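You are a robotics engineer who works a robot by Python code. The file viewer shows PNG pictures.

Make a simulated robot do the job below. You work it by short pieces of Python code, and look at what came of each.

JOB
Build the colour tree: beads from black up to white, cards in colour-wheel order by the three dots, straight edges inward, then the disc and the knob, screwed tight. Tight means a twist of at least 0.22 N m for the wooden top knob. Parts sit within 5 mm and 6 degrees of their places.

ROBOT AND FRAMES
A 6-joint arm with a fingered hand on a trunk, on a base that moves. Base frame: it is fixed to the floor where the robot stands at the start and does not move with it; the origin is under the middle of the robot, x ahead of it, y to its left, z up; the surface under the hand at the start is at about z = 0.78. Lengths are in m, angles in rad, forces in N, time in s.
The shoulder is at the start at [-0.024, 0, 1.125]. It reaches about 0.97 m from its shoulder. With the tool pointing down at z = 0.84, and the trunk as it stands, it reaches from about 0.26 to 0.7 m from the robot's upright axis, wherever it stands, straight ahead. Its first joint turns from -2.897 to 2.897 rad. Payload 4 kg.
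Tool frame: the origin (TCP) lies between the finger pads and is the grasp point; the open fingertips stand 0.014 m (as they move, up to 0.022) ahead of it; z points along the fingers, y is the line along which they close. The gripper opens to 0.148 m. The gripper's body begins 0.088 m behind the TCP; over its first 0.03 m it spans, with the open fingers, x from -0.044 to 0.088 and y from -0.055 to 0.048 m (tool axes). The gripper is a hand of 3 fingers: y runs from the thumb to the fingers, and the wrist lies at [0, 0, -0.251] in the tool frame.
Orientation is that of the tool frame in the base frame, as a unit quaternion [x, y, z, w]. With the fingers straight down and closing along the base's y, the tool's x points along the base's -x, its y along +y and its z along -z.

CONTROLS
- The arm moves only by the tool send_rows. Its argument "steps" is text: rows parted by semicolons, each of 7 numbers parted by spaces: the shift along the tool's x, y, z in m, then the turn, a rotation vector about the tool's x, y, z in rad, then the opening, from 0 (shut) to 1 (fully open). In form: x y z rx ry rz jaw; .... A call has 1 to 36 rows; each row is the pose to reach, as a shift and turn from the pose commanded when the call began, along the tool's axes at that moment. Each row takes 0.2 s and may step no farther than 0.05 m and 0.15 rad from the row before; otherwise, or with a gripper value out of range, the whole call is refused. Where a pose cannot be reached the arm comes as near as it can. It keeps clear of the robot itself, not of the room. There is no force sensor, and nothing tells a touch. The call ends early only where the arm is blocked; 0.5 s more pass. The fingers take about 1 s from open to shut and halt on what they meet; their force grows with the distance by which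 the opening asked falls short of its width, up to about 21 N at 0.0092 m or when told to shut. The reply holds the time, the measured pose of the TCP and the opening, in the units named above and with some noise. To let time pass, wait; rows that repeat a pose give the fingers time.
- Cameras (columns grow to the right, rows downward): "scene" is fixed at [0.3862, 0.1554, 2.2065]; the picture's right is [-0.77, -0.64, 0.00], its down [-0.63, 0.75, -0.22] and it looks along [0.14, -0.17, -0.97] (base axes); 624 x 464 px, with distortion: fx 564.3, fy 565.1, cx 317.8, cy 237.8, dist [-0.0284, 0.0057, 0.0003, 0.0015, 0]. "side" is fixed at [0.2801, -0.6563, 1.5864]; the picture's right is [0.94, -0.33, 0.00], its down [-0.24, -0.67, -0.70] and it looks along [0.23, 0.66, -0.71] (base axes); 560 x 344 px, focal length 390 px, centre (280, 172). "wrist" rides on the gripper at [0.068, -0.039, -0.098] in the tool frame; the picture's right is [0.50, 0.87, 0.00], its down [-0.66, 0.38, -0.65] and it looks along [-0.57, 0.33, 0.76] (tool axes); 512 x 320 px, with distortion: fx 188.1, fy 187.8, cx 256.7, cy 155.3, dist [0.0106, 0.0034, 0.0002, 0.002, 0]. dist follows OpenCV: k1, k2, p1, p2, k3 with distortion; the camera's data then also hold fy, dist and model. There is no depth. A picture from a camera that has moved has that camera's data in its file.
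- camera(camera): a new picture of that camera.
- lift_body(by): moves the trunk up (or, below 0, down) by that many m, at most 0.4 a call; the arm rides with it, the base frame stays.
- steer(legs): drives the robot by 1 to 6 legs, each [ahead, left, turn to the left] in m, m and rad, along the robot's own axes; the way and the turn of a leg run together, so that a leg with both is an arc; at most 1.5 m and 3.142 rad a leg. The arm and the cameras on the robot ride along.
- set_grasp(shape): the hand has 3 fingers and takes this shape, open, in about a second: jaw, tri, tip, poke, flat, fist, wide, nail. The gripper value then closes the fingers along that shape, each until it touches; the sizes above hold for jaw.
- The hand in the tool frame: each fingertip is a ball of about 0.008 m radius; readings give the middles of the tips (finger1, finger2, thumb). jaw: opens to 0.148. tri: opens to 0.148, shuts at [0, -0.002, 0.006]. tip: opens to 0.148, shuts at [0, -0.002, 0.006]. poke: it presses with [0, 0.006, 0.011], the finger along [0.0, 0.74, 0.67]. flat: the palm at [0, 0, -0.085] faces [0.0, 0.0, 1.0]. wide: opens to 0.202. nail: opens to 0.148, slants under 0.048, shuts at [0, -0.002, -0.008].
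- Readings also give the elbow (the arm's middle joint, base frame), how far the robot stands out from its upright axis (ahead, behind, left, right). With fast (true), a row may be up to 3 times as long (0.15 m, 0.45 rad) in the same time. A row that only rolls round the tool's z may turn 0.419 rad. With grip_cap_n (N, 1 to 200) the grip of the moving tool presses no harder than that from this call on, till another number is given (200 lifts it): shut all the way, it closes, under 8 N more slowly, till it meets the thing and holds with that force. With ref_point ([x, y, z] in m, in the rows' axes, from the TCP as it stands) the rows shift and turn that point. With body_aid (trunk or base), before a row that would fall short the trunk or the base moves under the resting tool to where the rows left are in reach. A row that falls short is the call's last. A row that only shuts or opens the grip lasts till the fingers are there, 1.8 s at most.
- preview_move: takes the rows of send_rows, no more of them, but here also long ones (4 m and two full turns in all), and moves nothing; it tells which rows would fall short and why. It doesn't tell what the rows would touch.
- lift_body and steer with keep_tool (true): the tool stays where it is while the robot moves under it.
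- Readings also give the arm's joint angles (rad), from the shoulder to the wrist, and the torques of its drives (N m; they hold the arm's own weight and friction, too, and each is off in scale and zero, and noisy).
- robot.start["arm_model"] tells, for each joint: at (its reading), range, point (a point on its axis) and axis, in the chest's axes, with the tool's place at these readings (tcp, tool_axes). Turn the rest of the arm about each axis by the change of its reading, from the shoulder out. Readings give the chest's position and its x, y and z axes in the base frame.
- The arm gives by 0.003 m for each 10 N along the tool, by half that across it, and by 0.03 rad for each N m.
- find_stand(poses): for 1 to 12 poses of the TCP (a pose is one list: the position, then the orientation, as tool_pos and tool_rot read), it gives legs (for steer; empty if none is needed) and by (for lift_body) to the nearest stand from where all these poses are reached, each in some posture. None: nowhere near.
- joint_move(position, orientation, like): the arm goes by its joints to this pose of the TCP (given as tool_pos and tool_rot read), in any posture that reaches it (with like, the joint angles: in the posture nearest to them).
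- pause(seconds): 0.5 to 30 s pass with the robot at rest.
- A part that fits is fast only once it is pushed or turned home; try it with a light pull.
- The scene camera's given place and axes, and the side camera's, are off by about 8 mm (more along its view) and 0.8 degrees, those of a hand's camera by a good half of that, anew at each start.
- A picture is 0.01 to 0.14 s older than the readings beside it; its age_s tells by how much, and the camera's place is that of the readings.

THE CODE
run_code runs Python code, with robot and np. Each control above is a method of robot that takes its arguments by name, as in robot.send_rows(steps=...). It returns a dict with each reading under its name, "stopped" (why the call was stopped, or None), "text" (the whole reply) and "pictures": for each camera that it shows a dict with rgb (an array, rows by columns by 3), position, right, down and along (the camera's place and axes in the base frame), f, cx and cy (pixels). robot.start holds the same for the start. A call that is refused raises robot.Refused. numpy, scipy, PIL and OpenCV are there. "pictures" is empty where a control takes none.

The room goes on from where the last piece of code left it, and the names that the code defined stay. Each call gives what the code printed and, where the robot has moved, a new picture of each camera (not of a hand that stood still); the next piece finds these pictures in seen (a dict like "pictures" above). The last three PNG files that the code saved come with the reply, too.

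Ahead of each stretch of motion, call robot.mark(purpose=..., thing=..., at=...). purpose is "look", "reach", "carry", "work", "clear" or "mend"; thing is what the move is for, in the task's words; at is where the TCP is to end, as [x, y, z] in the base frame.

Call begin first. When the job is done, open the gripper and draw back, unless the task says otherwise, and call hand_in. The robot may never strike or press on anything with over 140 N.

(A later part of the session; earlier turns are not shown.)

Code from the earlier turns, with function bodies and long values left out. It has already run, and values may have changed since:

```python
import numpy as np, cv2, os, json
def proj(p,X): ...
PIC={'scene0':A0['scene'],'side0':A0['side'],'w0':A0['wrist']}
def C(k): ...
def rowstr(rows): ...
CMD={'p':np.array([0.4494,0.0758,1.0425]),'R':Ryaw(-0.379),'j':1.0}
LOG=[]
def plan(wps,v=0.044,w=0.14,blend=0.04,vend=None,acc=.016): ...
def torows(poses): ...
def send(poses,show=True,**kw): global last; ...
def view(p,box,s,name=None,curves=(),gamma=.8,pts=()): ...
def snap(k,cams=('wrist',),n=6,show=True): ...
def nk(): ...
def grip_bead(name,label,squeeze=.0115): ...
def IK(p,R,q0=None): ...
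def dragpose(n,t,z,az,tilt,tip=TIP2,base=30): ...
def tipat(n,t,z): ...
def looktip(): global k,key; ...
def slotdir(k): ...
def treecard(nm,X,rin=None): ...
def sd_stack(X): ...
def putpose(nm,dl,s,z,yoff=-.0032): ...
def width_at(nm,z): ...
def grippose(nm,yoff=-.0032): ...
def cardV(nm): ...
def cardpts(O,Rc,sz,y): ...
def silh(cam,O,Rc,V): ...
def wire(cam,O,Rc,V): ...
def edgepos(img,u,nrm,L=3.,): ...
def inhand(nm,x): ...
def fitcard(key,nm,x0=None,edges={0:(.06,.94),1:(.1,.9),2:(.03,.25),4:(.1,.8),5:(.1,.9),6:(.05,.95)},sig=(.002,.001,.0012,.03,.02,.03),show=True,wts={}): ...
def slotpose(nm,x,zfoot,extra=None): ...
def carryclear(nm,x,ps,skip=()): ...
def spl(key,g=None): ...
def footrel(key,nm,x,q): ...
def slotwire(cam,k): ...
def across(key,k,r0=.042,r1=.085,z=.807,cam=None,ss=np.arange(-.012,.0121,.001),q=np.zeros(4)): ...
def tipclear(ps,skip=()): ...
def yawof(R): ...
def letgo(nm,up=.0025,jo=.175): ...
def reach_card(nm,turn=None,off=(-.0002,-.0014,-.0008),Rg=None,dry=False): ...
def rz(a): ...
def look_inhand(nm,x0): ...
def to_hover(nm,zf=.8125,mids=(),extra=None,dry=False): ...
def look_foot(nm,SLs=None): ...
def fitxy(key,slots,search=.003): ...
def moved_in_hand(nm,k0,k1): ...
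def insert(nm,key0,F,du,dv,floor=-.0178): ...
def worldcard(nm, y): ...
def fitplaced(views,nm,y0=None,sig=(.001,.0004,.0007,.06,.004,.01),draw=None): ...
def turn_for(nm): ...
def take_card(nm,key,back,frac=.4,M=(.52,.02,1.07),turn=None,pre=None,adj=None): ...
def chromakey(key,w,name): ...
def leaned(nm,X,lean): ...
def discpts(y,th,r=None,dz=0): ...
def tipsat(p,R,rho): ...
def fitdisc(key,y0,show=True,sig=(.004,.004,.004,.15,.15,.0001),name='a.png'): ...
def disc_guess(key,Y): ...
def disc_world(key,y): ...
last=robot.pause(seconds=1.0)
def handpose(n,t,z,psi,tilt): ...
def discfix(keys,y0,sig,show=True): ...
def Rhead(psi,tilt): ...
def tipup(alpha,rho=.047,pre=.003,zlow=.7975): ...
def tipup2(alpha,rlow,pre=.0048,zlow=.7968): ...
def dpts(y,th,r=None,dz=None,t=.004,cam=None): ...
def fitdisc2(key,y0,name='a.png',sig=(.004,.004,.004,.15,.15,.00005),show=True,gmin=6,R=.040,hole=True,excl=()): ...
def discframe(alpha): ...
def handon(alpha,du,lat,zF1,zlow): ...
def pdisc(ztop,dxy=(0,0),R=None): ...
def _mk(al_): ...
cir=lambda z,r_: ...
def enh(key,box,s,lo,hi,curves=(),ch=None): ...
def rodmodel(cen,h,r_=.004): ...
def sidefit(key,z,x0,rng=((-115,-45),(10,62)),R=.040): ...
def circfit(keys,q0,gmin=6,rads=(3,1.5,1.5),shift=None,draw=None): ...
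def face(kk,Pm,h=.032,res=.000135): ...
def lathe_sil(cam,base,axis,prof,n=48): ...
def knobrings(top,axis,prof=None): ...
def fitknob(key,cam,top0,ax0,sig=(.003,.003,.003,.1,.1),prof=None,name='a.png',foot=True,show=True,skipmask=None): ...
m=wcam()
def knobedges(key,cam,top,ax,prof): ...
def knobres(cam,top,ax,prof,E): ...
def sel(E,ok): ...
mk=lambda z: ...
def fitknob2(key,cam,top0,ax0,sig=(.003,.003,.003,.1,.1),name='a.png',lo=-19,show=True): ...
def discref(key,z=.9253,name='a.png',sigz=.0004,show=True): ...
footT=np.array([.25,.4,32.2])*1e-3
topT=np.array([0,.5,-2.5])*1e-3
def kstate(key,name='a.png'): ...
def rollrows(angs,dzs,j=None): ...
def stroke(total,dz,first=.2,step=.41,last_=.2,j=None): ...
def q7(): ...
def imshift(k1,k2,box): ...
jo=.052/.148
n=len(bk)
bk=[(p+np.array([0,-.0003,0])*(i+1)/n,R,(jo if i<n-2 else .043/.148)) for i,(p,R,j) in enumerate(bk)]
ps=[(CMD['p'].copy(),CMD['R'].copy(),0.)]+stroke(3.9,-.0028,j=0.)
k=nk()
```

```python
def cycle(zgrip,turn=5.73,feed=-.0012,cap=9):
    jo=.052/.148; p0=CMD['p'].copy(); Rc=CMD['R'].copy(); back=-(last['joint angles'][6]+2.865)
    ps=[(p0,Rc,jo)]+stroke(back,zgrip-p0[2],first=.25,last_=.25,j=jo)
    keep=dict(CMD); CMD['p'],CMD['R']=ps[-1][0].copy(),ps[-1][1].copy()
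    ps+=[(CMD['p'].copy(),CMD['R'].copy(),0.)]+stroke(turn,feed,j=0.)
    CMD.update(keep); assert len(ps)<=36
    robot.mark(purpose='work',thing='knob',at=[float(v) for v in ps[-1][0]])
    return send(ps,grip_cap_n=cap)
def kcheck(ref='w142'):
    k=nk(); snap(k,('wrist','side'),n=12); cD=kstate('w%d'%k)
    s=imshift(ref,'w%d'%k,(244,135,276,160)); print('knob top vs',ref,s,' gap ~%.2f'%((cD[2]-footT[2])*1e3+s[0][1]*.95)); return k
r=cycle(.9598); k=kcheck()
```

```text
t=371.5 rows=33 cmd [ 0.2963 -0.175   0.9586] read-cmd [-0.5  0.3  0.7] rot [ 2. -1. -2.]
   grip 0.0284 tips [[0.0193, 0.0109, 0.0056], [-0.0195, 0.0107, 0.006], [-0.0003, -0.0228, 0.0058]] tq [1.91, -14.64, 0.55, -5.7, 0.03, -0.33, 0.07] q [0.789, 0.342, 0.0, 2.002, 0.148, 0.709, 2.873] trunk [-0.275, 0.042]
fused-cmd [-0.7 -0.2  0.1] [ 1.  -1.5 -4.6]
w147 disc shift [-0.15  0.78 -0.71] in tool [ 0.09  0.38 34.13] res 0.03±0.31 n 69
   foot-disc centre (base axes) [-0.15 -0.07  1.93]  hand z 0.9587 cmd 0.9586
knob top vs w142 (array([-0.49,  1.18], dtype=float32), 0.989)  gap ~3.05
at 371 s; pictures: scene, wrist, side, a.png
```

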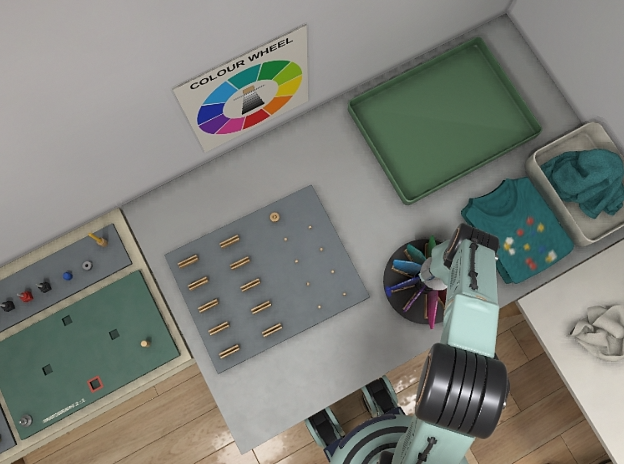

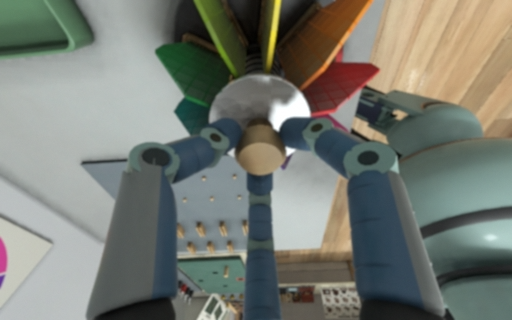

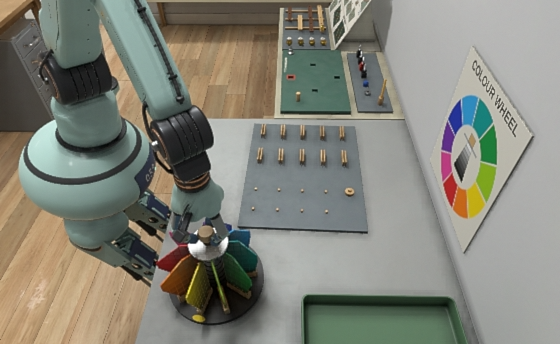

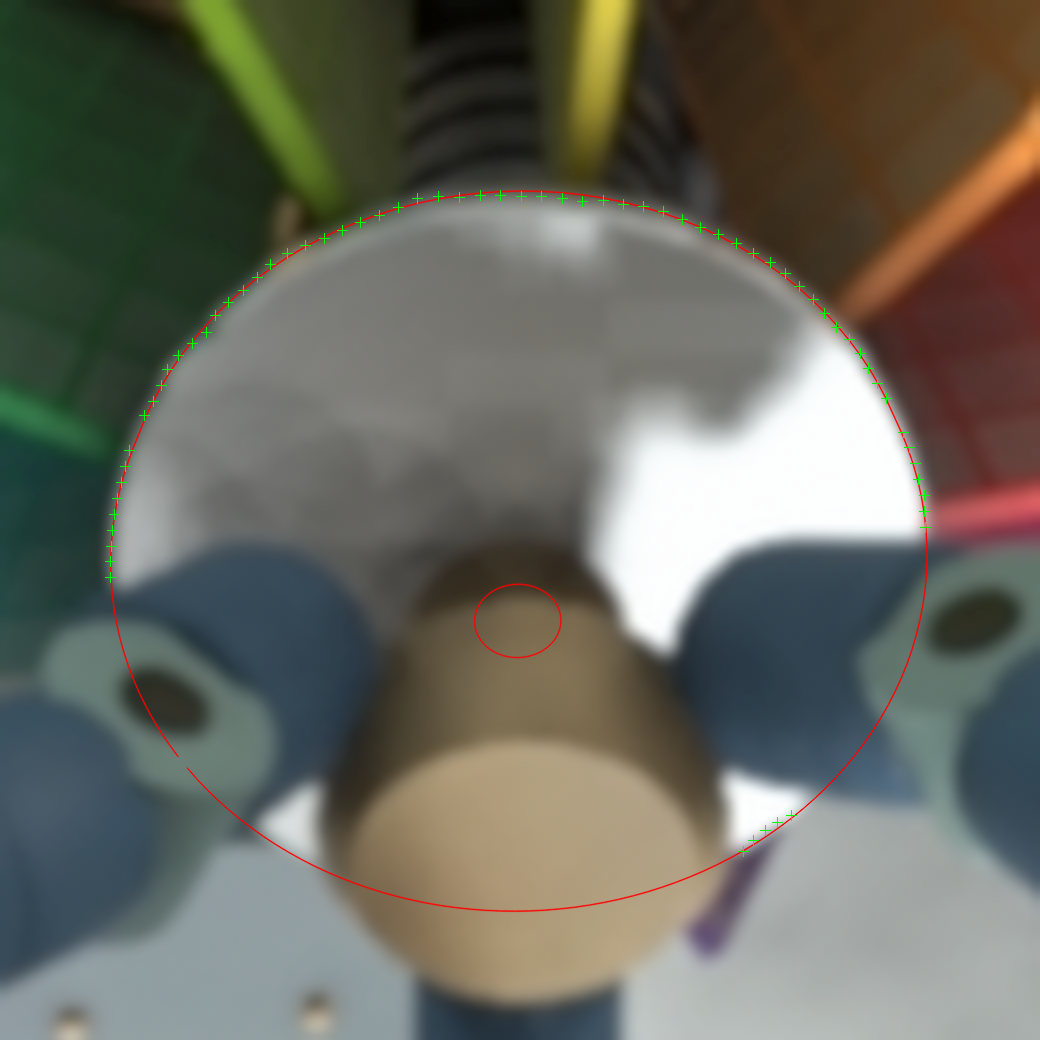

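```python
r=cycle(.9590); k=kcheck()
```

```text
t=380.4 rows=33 cmd [ 0.2963 -0.175   0.9578] read-cmd [ 0.2 -1.3  0.7] rot [-0. -6. -2.]
   grip 0.0272 tips [[0.0193, 0.0109, 0.0056], [-0.0198, 0.011, 0.0061], [-0.0001, -0.022, 0.0059]] tq [1.54, -13.95, 0.72, -5.26, -0.03, 0.1, 0.02] q [0.791, 0.342, 0.0, 2.004, 0.154, 0.707, 2.855] trunk [-0.275, 0.042]
fused-cmd [-0.3 -1.3  0.5] [ 0.4 -6.  -2.5]
w148 disc shift [-0.03  0.28 -0.25] in tool [ 0.06  1.17 33.3 ] res 0.02±0.31 n 70
   foot-disc centre (base axes) [ 0.25 -0.75  1.1 ]  hand z 0.9583 cmd 0.9578
knob top vs w142 (array([-0.1 ,  0.95], dtype=float32), 0.9923)  gap ~2.00
at 380 s; pictures: scene, wrist, side, a.png
```

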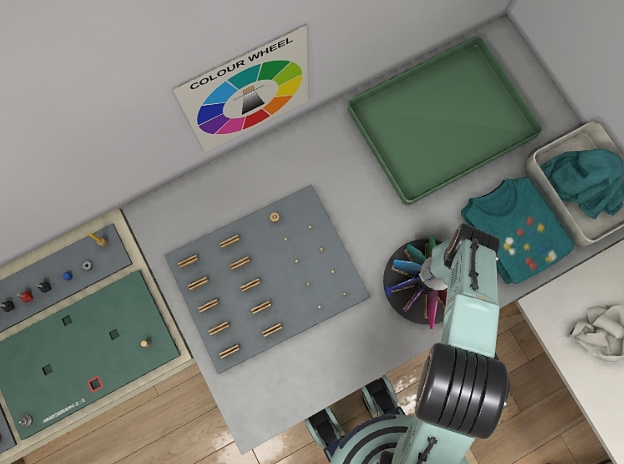

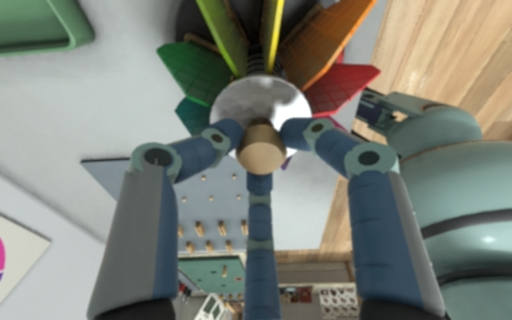

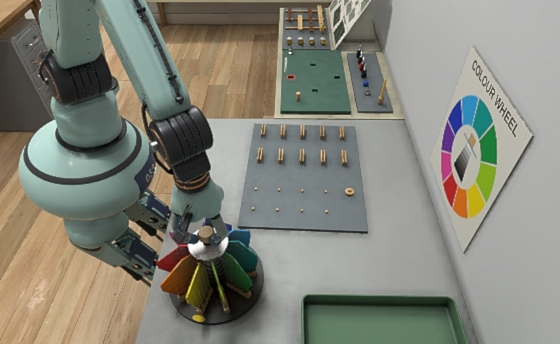

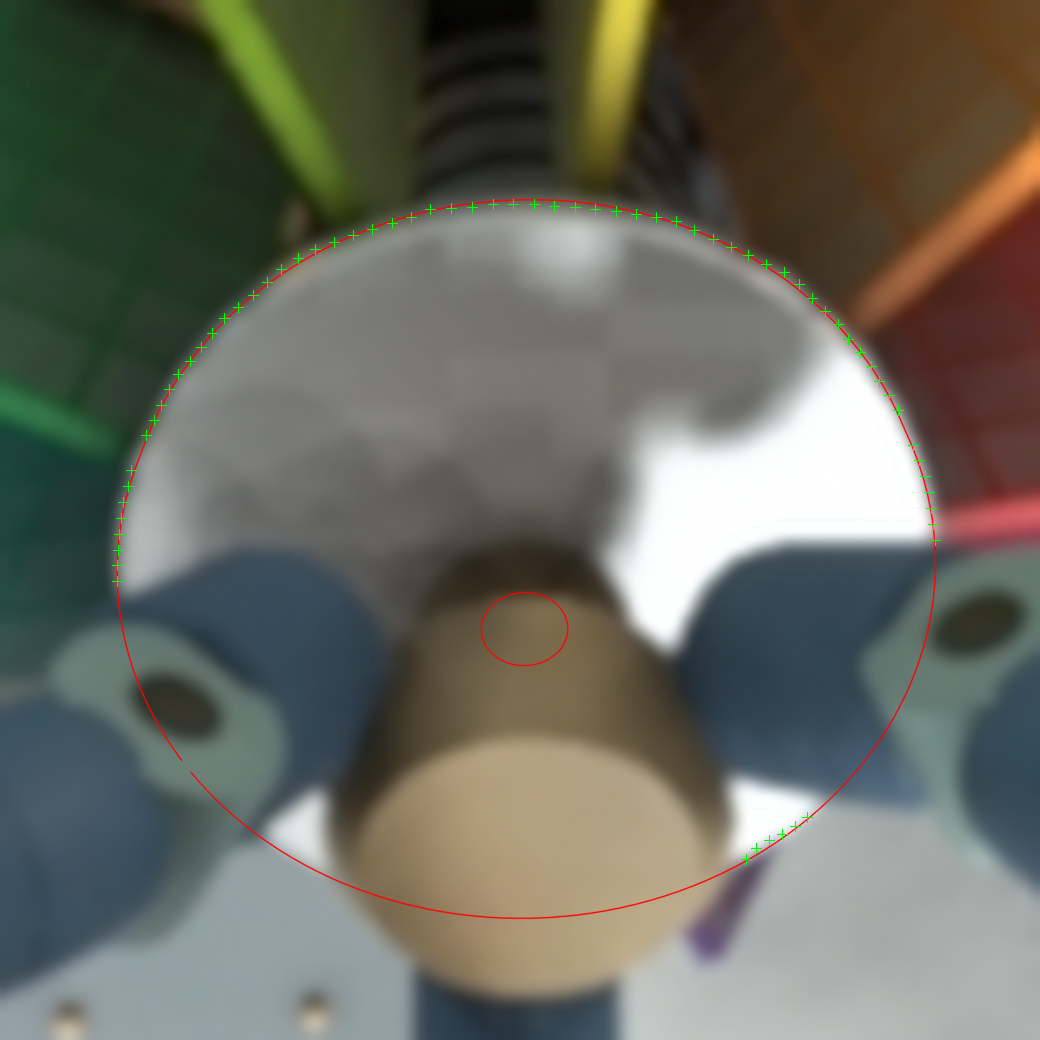

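```python
r=cycle(.9580,turn=3.7,feed=-.0007,cap=6); k=kcheck()
if abs(r['joint torques'][6])<.11:
    robot.mark(purpose='work',thing='knob',at=[float(v) for v in CMD['p']-[0,0,.0004]])
    r=send(stroke(2.03,-.0004,j=0.)); k=kcheck()
```

```text
t=389.3 rows=28 cmd [ 0.2963 -0.175   0.9573] read-cmd [-0.5 -1.   0.6] rot [4. 5. 5.]
   grip 0.031 tips [[0.02, 0.0122, 0.0064], [-0.0187, 0.0127, 0.0059], [0.0006, -0.0223, 0.006]] tq [0.79, -16.47, 0.59, -7.0, 0.41, -0.04, 0.03] q [0.785, 0.344, 0.0, 2.0, 0.138, 0.71, 0.846] trunk [-0.275, 0.042]
fused-cmd [-0.7 -1.1  0.3] [1.4 5.  4.7]
w149 disc shift [-0.22 -1.08  1.47] in tool [ 0.21  0.62 30.84] res -0.01±0.27 n 61
   foot-disc centre (base axes) [ 0.14  0.17 -1.36]  hand z 0.9576 cmd 0.9573
knob top vs w142 (array([-1.94,  1.09], dtype=float32), 0.8385)  gap ~-0.32
t=390.9 rows=6 cmd [ 0.2963 -0.175   0.9569] read-cmd [-1.6 -0.9  0.9] rot [ 3. -3. -0.]
   grip 0.0312 tips [[0.0199, 0.0113, 0.0059], [-0.0194, 0.011, 0.006], [0.0006, -0.0223, 0.006]] tq [1.97, -16.04, 0.75, -6.6, 0.0, -0.31, 0.03] q [0.791, 0.344, 0.0, 2.005, 0.15, 0.705, 2.868] trunk [-0.275, 0.042]
fused-cmd [-1.2 -0.8 -0.2] [ 2.3 -2.2 -1.6]
w150 disc shift [-0.72 -0.05 -0.75] in tool [ 0.28  0.19 32.12] res 0.04±0.37 n 69
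   foot-disc centre (base axes) [-0.09  0.19 -0.08]  hand z 0.9567 cmd 0.9569
knob top vs w142 (array([-0.39,  0.02], dtype=float32), 0.9816)  gap ~-0.06
at 391 s; pictures: scene, wrist, side, a.png
```

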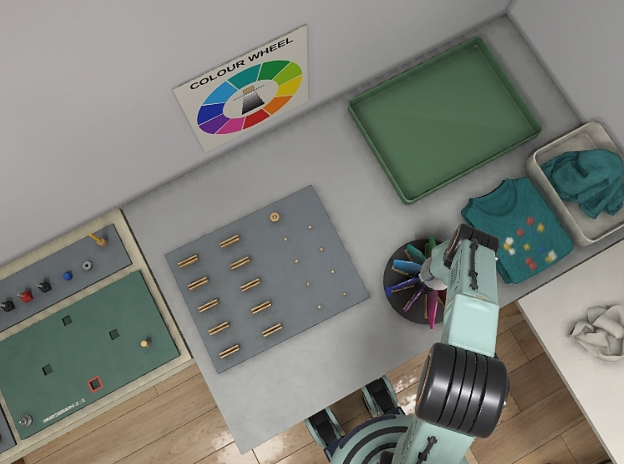

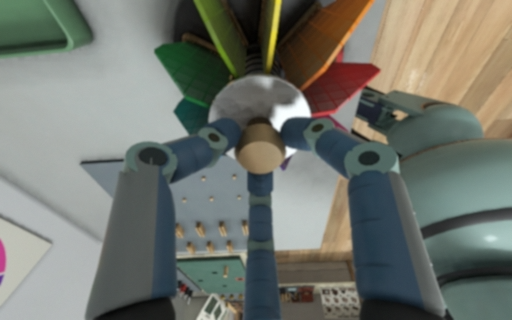

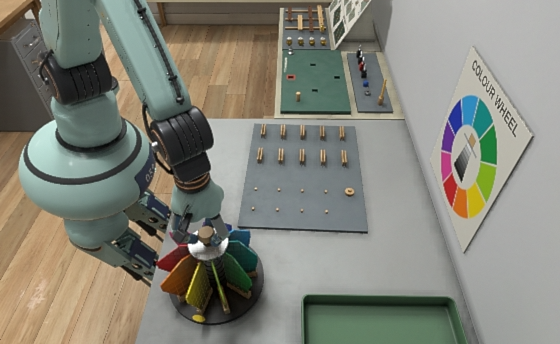

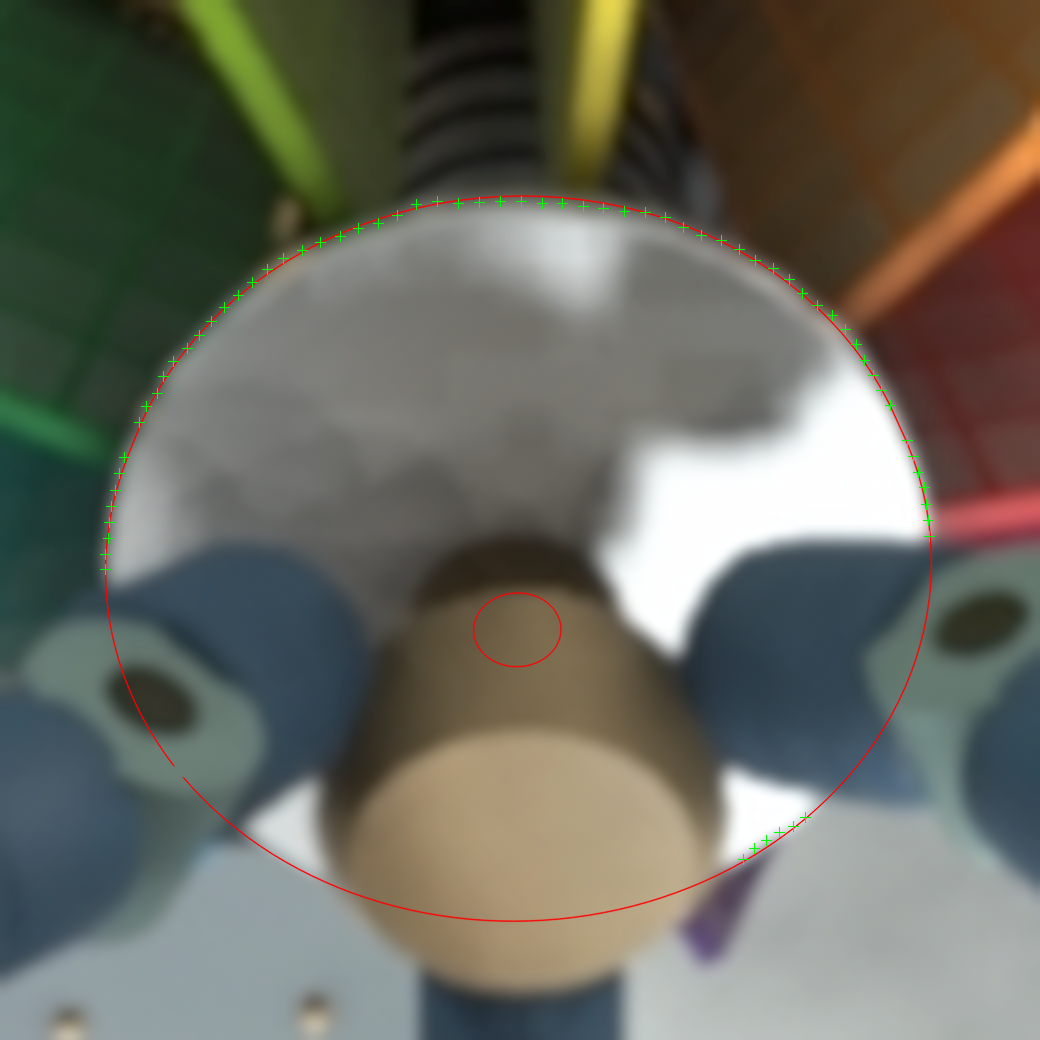

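```python
r=cycle(.9568,turn=1.6,feed=-.0003,cap=6)
while abs(r['joint torques'][6])<.11 and r['joint angles'][6]<1.4:
    robot.mark(purpose='work',thing='knob',at=[float(v) for v in CMD['p']-[0,0,.0003]])
    r=send(stroke(1.37,-.00027,j=0.))
k=kcheck()
```

```text
t=398.1 rows=22 cmd [ 0.2963 -0.175   0.9565] read-cmd [-0.5 -1.2  2.7] rot [-3.  0.  4.]
   grip 0.0294 tips [[0.0199, 0.0113, 0.0059], [-0.0191, 0.0125, 0.0062], [0.0006, -0.0223, 0.006]] tq [1.72, -13.46, 0.65, -4.91, 0.12, -0.09, 0.01] q [0.787, 0.342, 0.0, 2.004, 0.143, 0.703, -1.262] trunk [-0.275, 0.042]
t=399.6 rows=5 cmd [ 0.2963 -0.175   0.9562] read-cmd [-0.3 -1.6  0.9] rot [-0.  2. -5.]
   grip 0.03 tips [[0.0196, 0.0102, 0.0057], [-0.0178, 0.0135, 0.0053], [-0.0001, -0.0218, 0.0058]] tq [1.69, -13.29, 0.6, -4.61, 0.2, -0.18, 0.14] q [0.785, 0.346, 0.0, 2.002, 0.14, 0.705, 0.119] trunk [-0.275, 0.042]
fused-cmd [-0.3 -0.8  0.3] [-0.7  2.7 -3.1]
w151 disc shift [ 0.36 -1.07  0.27] in tool [-0.18  0.83 30.95] res -0.00±0.44 n 69
   foot-disc centre (base axes) [ 0.34  0.5  -1.26]  hand z 0.9565 cmd 0.9562
Traceback (most recent call last):
  File "code226", line 5, in <module>
    k=kcheck()
  File "code223", line 11, in kcheck
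    s=imshift(ref,'w%d'%k,(244,135,276,160)); print('knob top vs',ref,s,' gap ~%.2f'%((cD[2]-footT[2])*1e3+s[0][1]*.95)); return k
  File "code219", line 6, in imshift
    w=np.eye(2,3,dtype=np.float32); cc,w=cv2.findTransformECC(a,b,w,cv2.MOTION_TRANSLATION,(3,100,1e-6),None,1); return w[:,2].round(2),round(cc,4)
                                         ~~~~~~~~~~~~~~~~~~~~^^^^^^^^^^^^^^^^^^^^^^^^^^^^^^^^^^^^^^^^^^^^^^^^^^
cv2.error: OpenCV(4.12.0) /io/opencv/modules/video/src/ecc.cpp:589: error: (-7:Iterations do not converge) The algorithm stopped before its convergence. The correlation is going to be minimized. Images may be uncorrelated or non-overlapped in function 'findTransformECC'
at 400 s; pictures: scene, wrist, side, a.png
```

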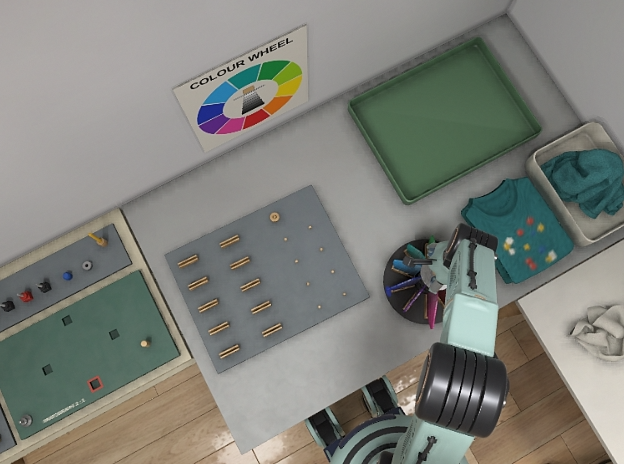

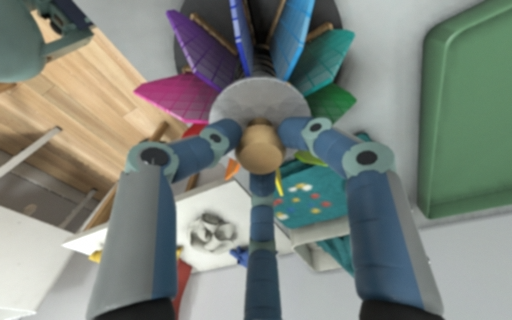

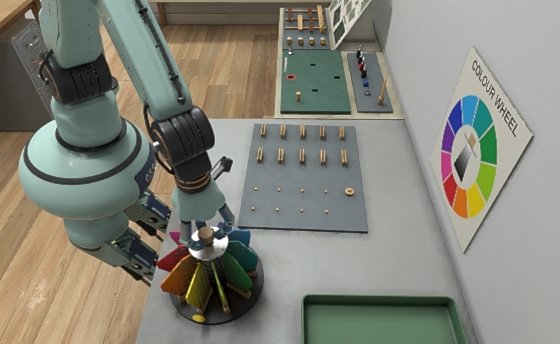

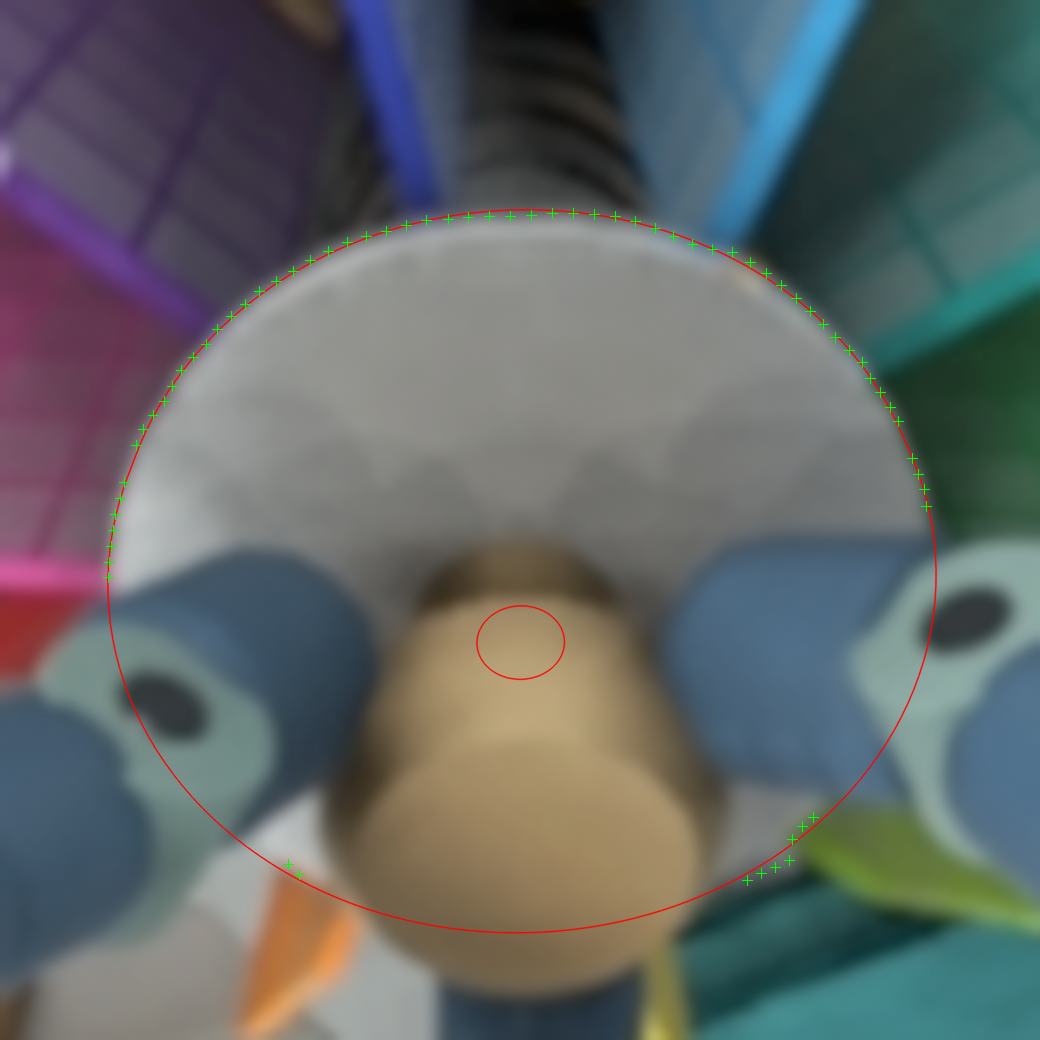

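```python
rc=robot.camera(camera='scene'); print([k_ for k_ in rc], rc['text'][:600])
t7=[L['r']['joint torques'][6] for L in LOG if 'joint torques' in L['r']]
print(np.array(t7[-22:])); print(np.mean(t7[:-1]),np.median(t7),np.std(t7[:-1]),len(t7))
```

```text
['stopped', 'text', 'taken', 'pictures'] taken
[ 0.08  0.06  0.06  0.06  0.02 -0.01  0.02  0.02  0.05 -0.02  0.03  0.01  0.07  0.05  0.07 -0.01  0.07  0.02  0.03  0.03  0.01  0.14]
0.013769633507853407 0.01 0.031580186633770845 192
at 400 s; pictures: none, as the robot has not moved
```

```python
robot.mark(purpose='work',thing='knob',at=[float(v) for v in CMD['p']])
def basecheck(k):
    return imshift('side151','side%d'%k,(172,295,262,326))
r=send(rollrows([.04,.12,.2],[0,0,0],j=0.),grip_cap_n=15)
k=nk(); snap(k,('wrist','side'),n=8); print('base',basecheck(k))
view(PIC['w%d'%k],(195,50,325,200),7,'a.png',[],.9)
```

```text
t=400.6 rows=3 cmd [ 0.2963 -0.175   0.9562] read-cmd [-0.3 -1.6  0.7] rot [0. 2. 5.]
   grip 0.0294 tips [[0.0195, 0.0097, 0.0059], [-0.0187, 0.0126, 0.0052], [-0.0001, -0.0217, 0.005]] tq [2.88, -14.61, 0.62, -5.48, -0.09, -0.34, 0.17] q [0.787, 0.346, 0.0, 2.002, 0.14, 0.705, 0.309] trunk [-0.275, 0.042]
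fused-cmd [-0.5 -1.3  0.4] [-0.7  2.5  5.2]
base (array([-0.01, -0.02], dtype=float32), 0.9979)
at 401 s; pictures: scene, wrist, side, a.png
```

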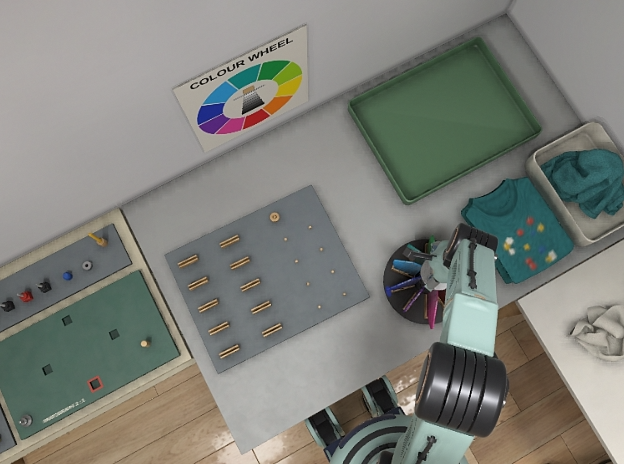

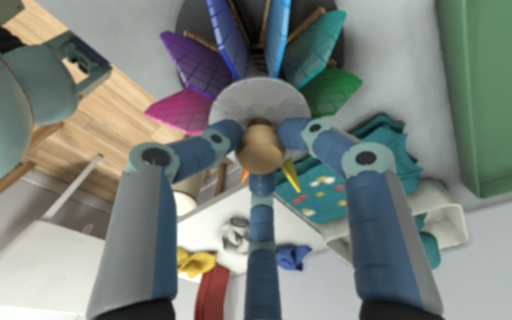

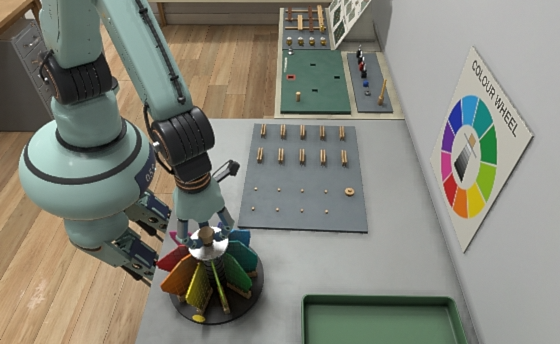

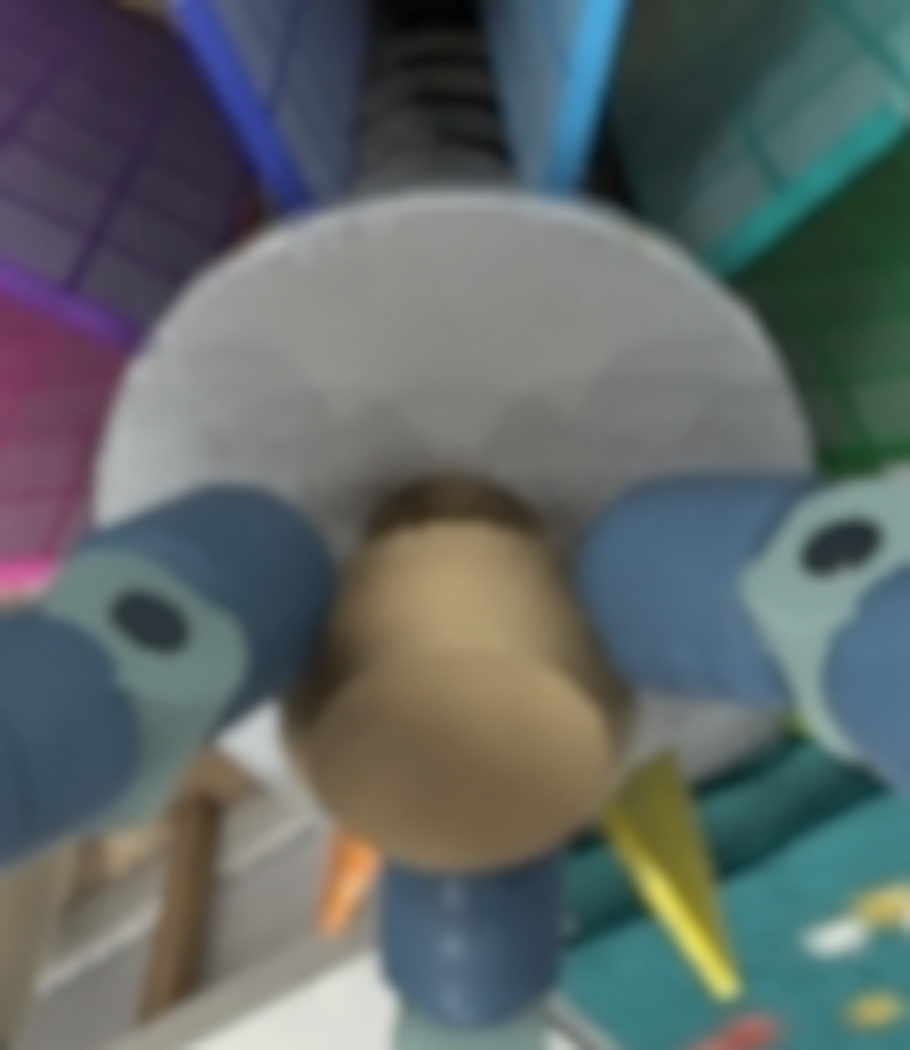

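```python
r=send(rollrows([.1,.28,.4],[0,0,0],j=0.))
k=nk(); snap(k,('wrist','side'),n=8); print('base',basecheck(k))
view(PIC['w%d'%k],(195,50,325,200),7,'a.png',[],.9)
```

```text
t=401.5 rows=3 cmd [ 0.2963 -0.175   0.9562] read-cmd [-0.2 -1.5  0.7] rot [0. 2. 6.]
   grip 0.0292 tips [[0.0195, 0.0097, 0.0059], [-0.0187, 0.0126, 0.0052], [-0.0001, -0.0217, 0.005]] tq [1.92, -14.48, 0.65, -5.5, 0.28, -0.22, 0.24] q [0.785, 0.346, 0.0, 2.002, 0.141, 0.705, 0.707] trunk [-0.275, 0.042]
fused-cmd [-0.5 -1.2  0.2] [-0.5  1.7  7.2]
base (array([-0.02, -0.03], dtype=float32), 0.9957)
at 402 s; pictures: scene, wrist, side, a.png
```

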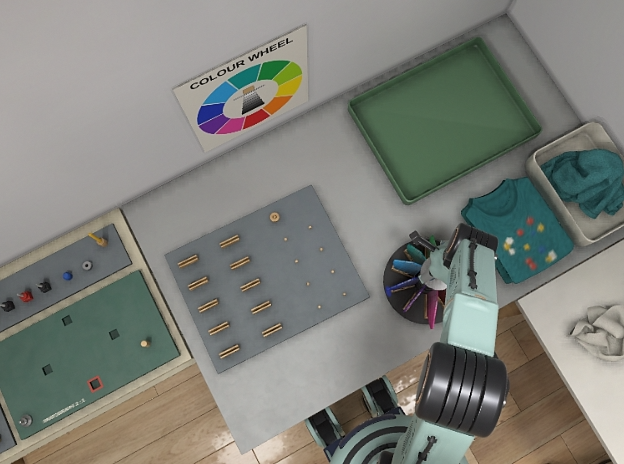

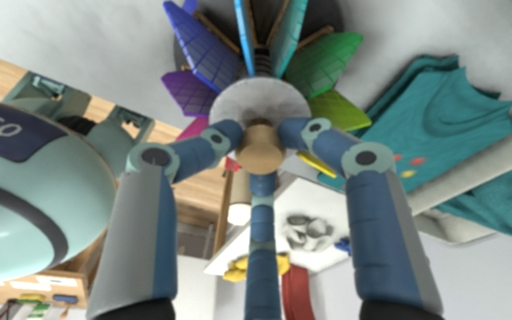

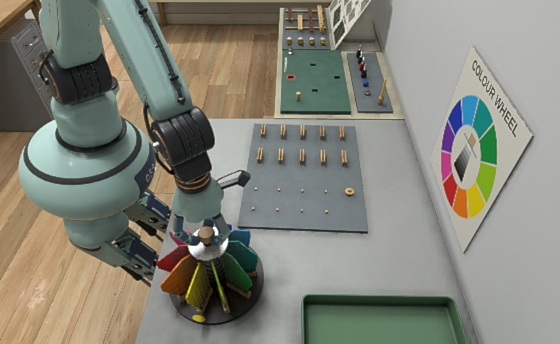

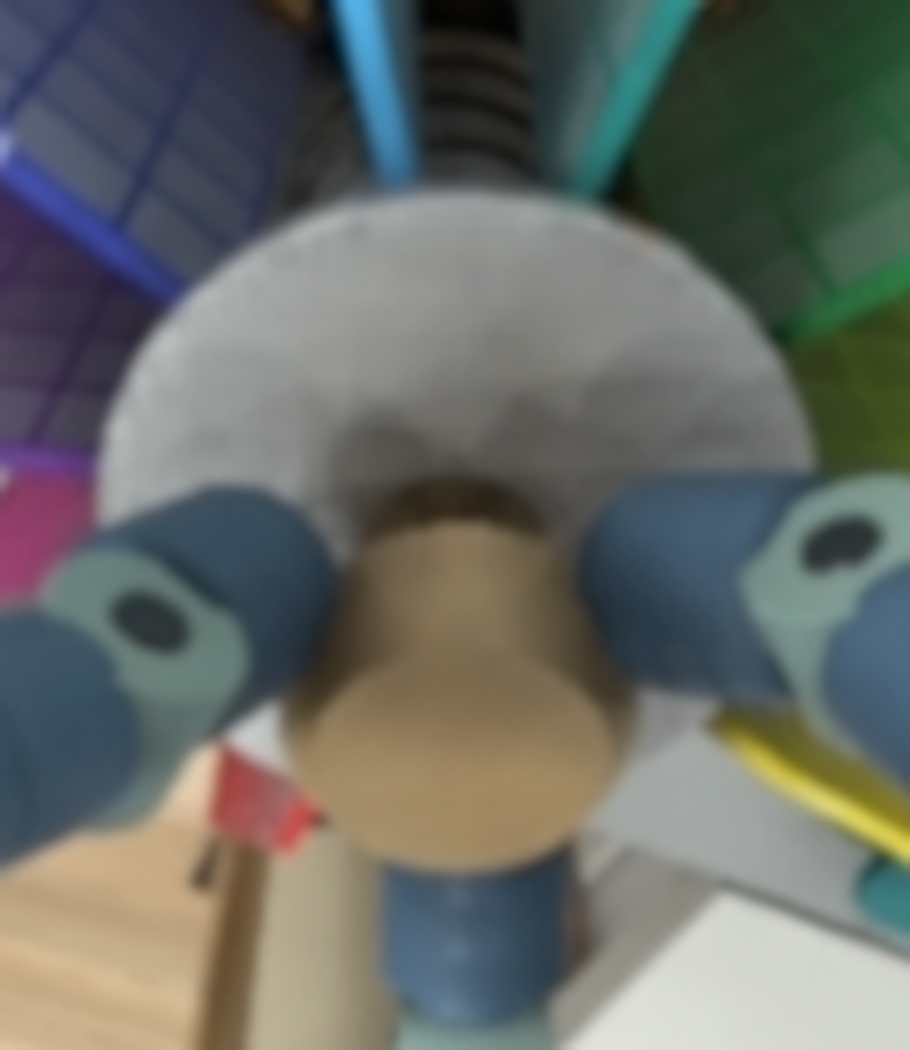

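```python
r=send(rollrows([.12,.32,.5,.6],[0,0,0,0],j=0.),grip_cap_n=200)
k=nk(); snap(k,('wrist','side'),n=8); print('base',basecheck(k))
view(PIC['w%d'%k],(195,50,325,200),7,'a.png',[],.9)
```

```text
t=402.8 rows=4 cmd [ 0.2963 -0.175   0.9562] read-cmd [ 0.1 -0.5  0.1] rot [ 2. -1. 11.]
   grip 0.0288 tips [[0.02, 0.0091, 0.0063], [-0.0161, 0.0152, 0.0051], [0.0001, -0.0204, 0.0053]] tq [1.93, -14.9, 0.54, -6.87, 0.54, -0.7, 0.51] q [0.787, 0.346, 0.0, 2.004, 0.145, 0.705, 1.297] trunk [-0.275, 0.042]
fused-cmd [-0.4 -0.6 -0.2] [ 1.6 -0.3 12.8]
base (array([ 0.01, -0.01], dtype=float32), 0.9963)
at 403 s; pictures: scene, wrist, side, a.png
```

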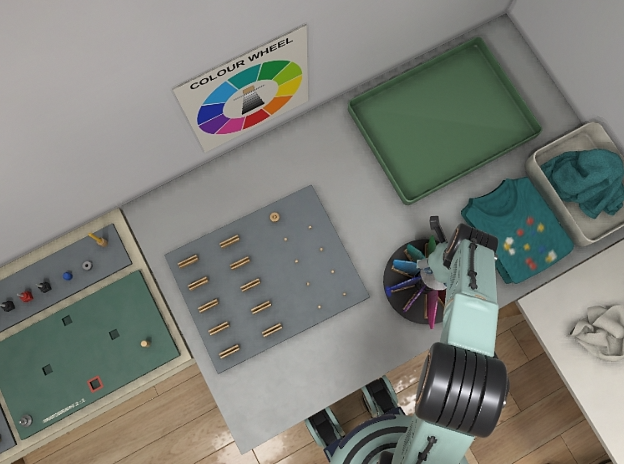

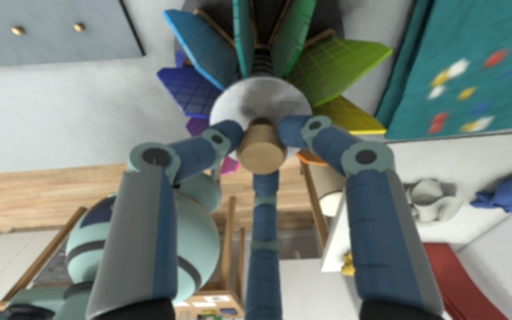

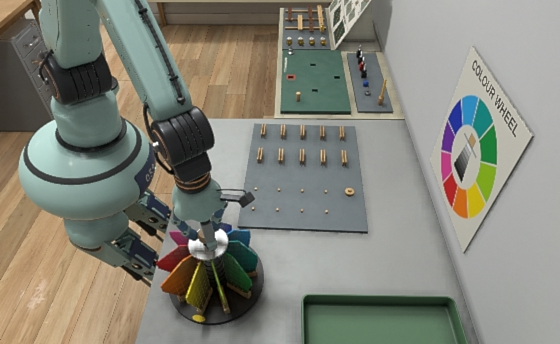

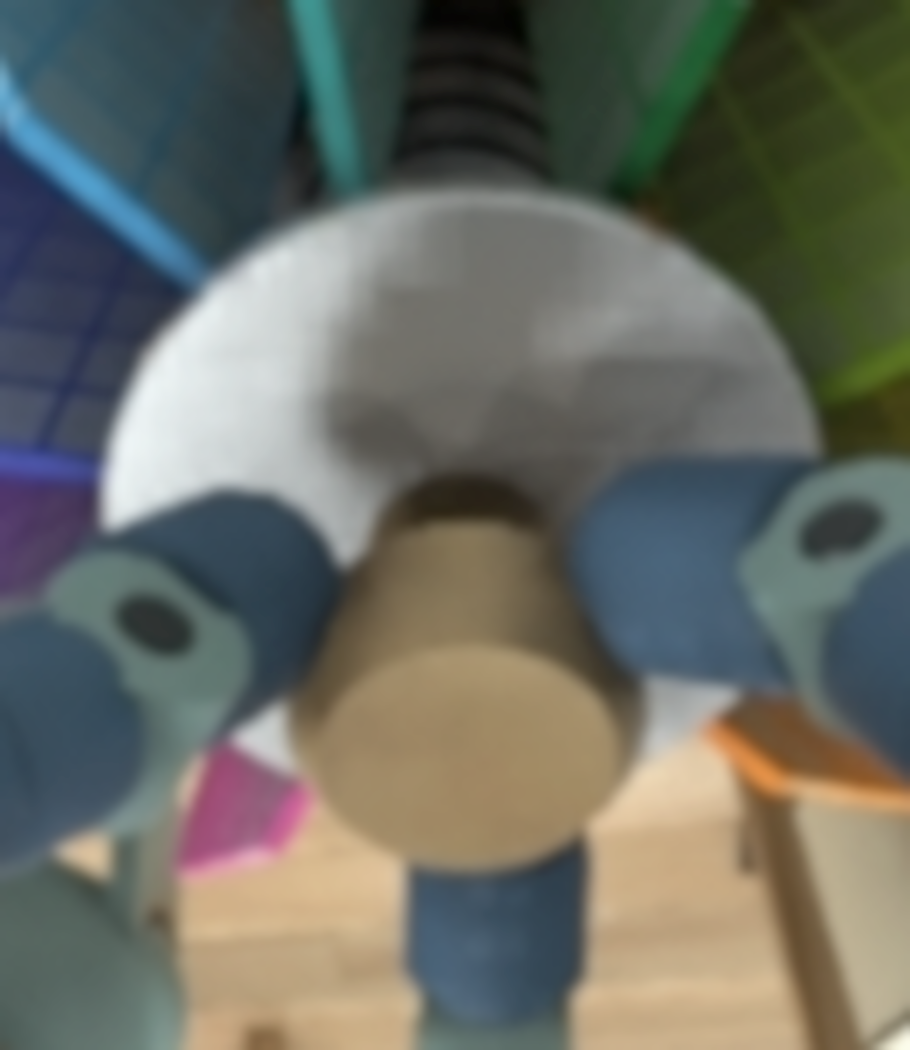

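```python
p0=CMD['p'].copy(); Rc=CMD['R'].copy(); pE=np.array([.40,-.05,1.06])
ps=[(p0,Rc,.06/.148)]
keep=dict(CMD); CMD['j']=.06/.148
ps+=plan([(p0+[0,0,.075],None,.7,.025),(pE,None,1.)],blend=[.03]); CMD.update(keep)
pv=robot.preview_move(steps=rowstr(torows(ps))); print(pv['text']); 
for p,R,j in ps: print(p.round(3),round(j,2))
assert 'every row is in reach' in pv['text']
robot.mark(purpose='clear',thing='knob',at=[float(v) for v in pE])
r=send(ps)
k=nk(); snap(k,('wrist','side','scene'),n=12)
view(PIC['side%d'%k],(150,200,275,330),8,'a.png',[],.9)
view(PIC['scene%d'%k],(375,225,495,335),9,'b.png',[proj(C('scene%d'%k),cir(.9255,.04)),proj(C('scene%d'%k),cir(.96,.0142))],.9)
view(PIC['w%d'%k],(0,0,512,320),2.5,'c.png',[],.8)
```

```text
every row is in reach
fingertips at the last pose, as now bent (base frame): [[0.402, -0.073, 1.055], [0.378, -0.045, 1.056], [0.417, -0.04, 1.056]]
[ 0.296 -0.175  0.956] 0.41
[ 0.296 -0.175  0.972] 0.47
[ 0.296 -0.175  0.995] 0.56
[ 0.298 -0.173  1.016] 0.65
[ 0.305 -0.164  1.031] 0.72
[ 0.326 -0.14   1.039] 0.78
[ 0.351 -0.109  1.046] 0.86
[ 0.375 -0.08   1.053] 0.93
[ 0.392 -0.06   1.058] 0.98
[ 0.4  -0.05  1.06] 1.0
t=406.1 rows=10 cmd [ 0.4  -0.05  1.06] read-cmd [-1.9 -0.5  0.2] rot [-1.  3.  2.]
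   grip 0.1475 tips [[0.0708, 0.0404, 0.0062], [-0.0704, 0.0404, 0.0069], [0.0001, -0.0829, 0.0059]] tq [1.1, -10.28, 0.63, -6.96, 0.1, -0.09, 0.0] q [0.422, 0.051, 0.0, 2.04, 0.066, 0.932, 1.747] trunk [-0.275, 0.042]
fused-cmd [-1.5 -0.9  0.3] [-0.9  1.5 -1.2]
at 406 s; pictures: scene, wrist, side, a.png, b.png, c.png
```

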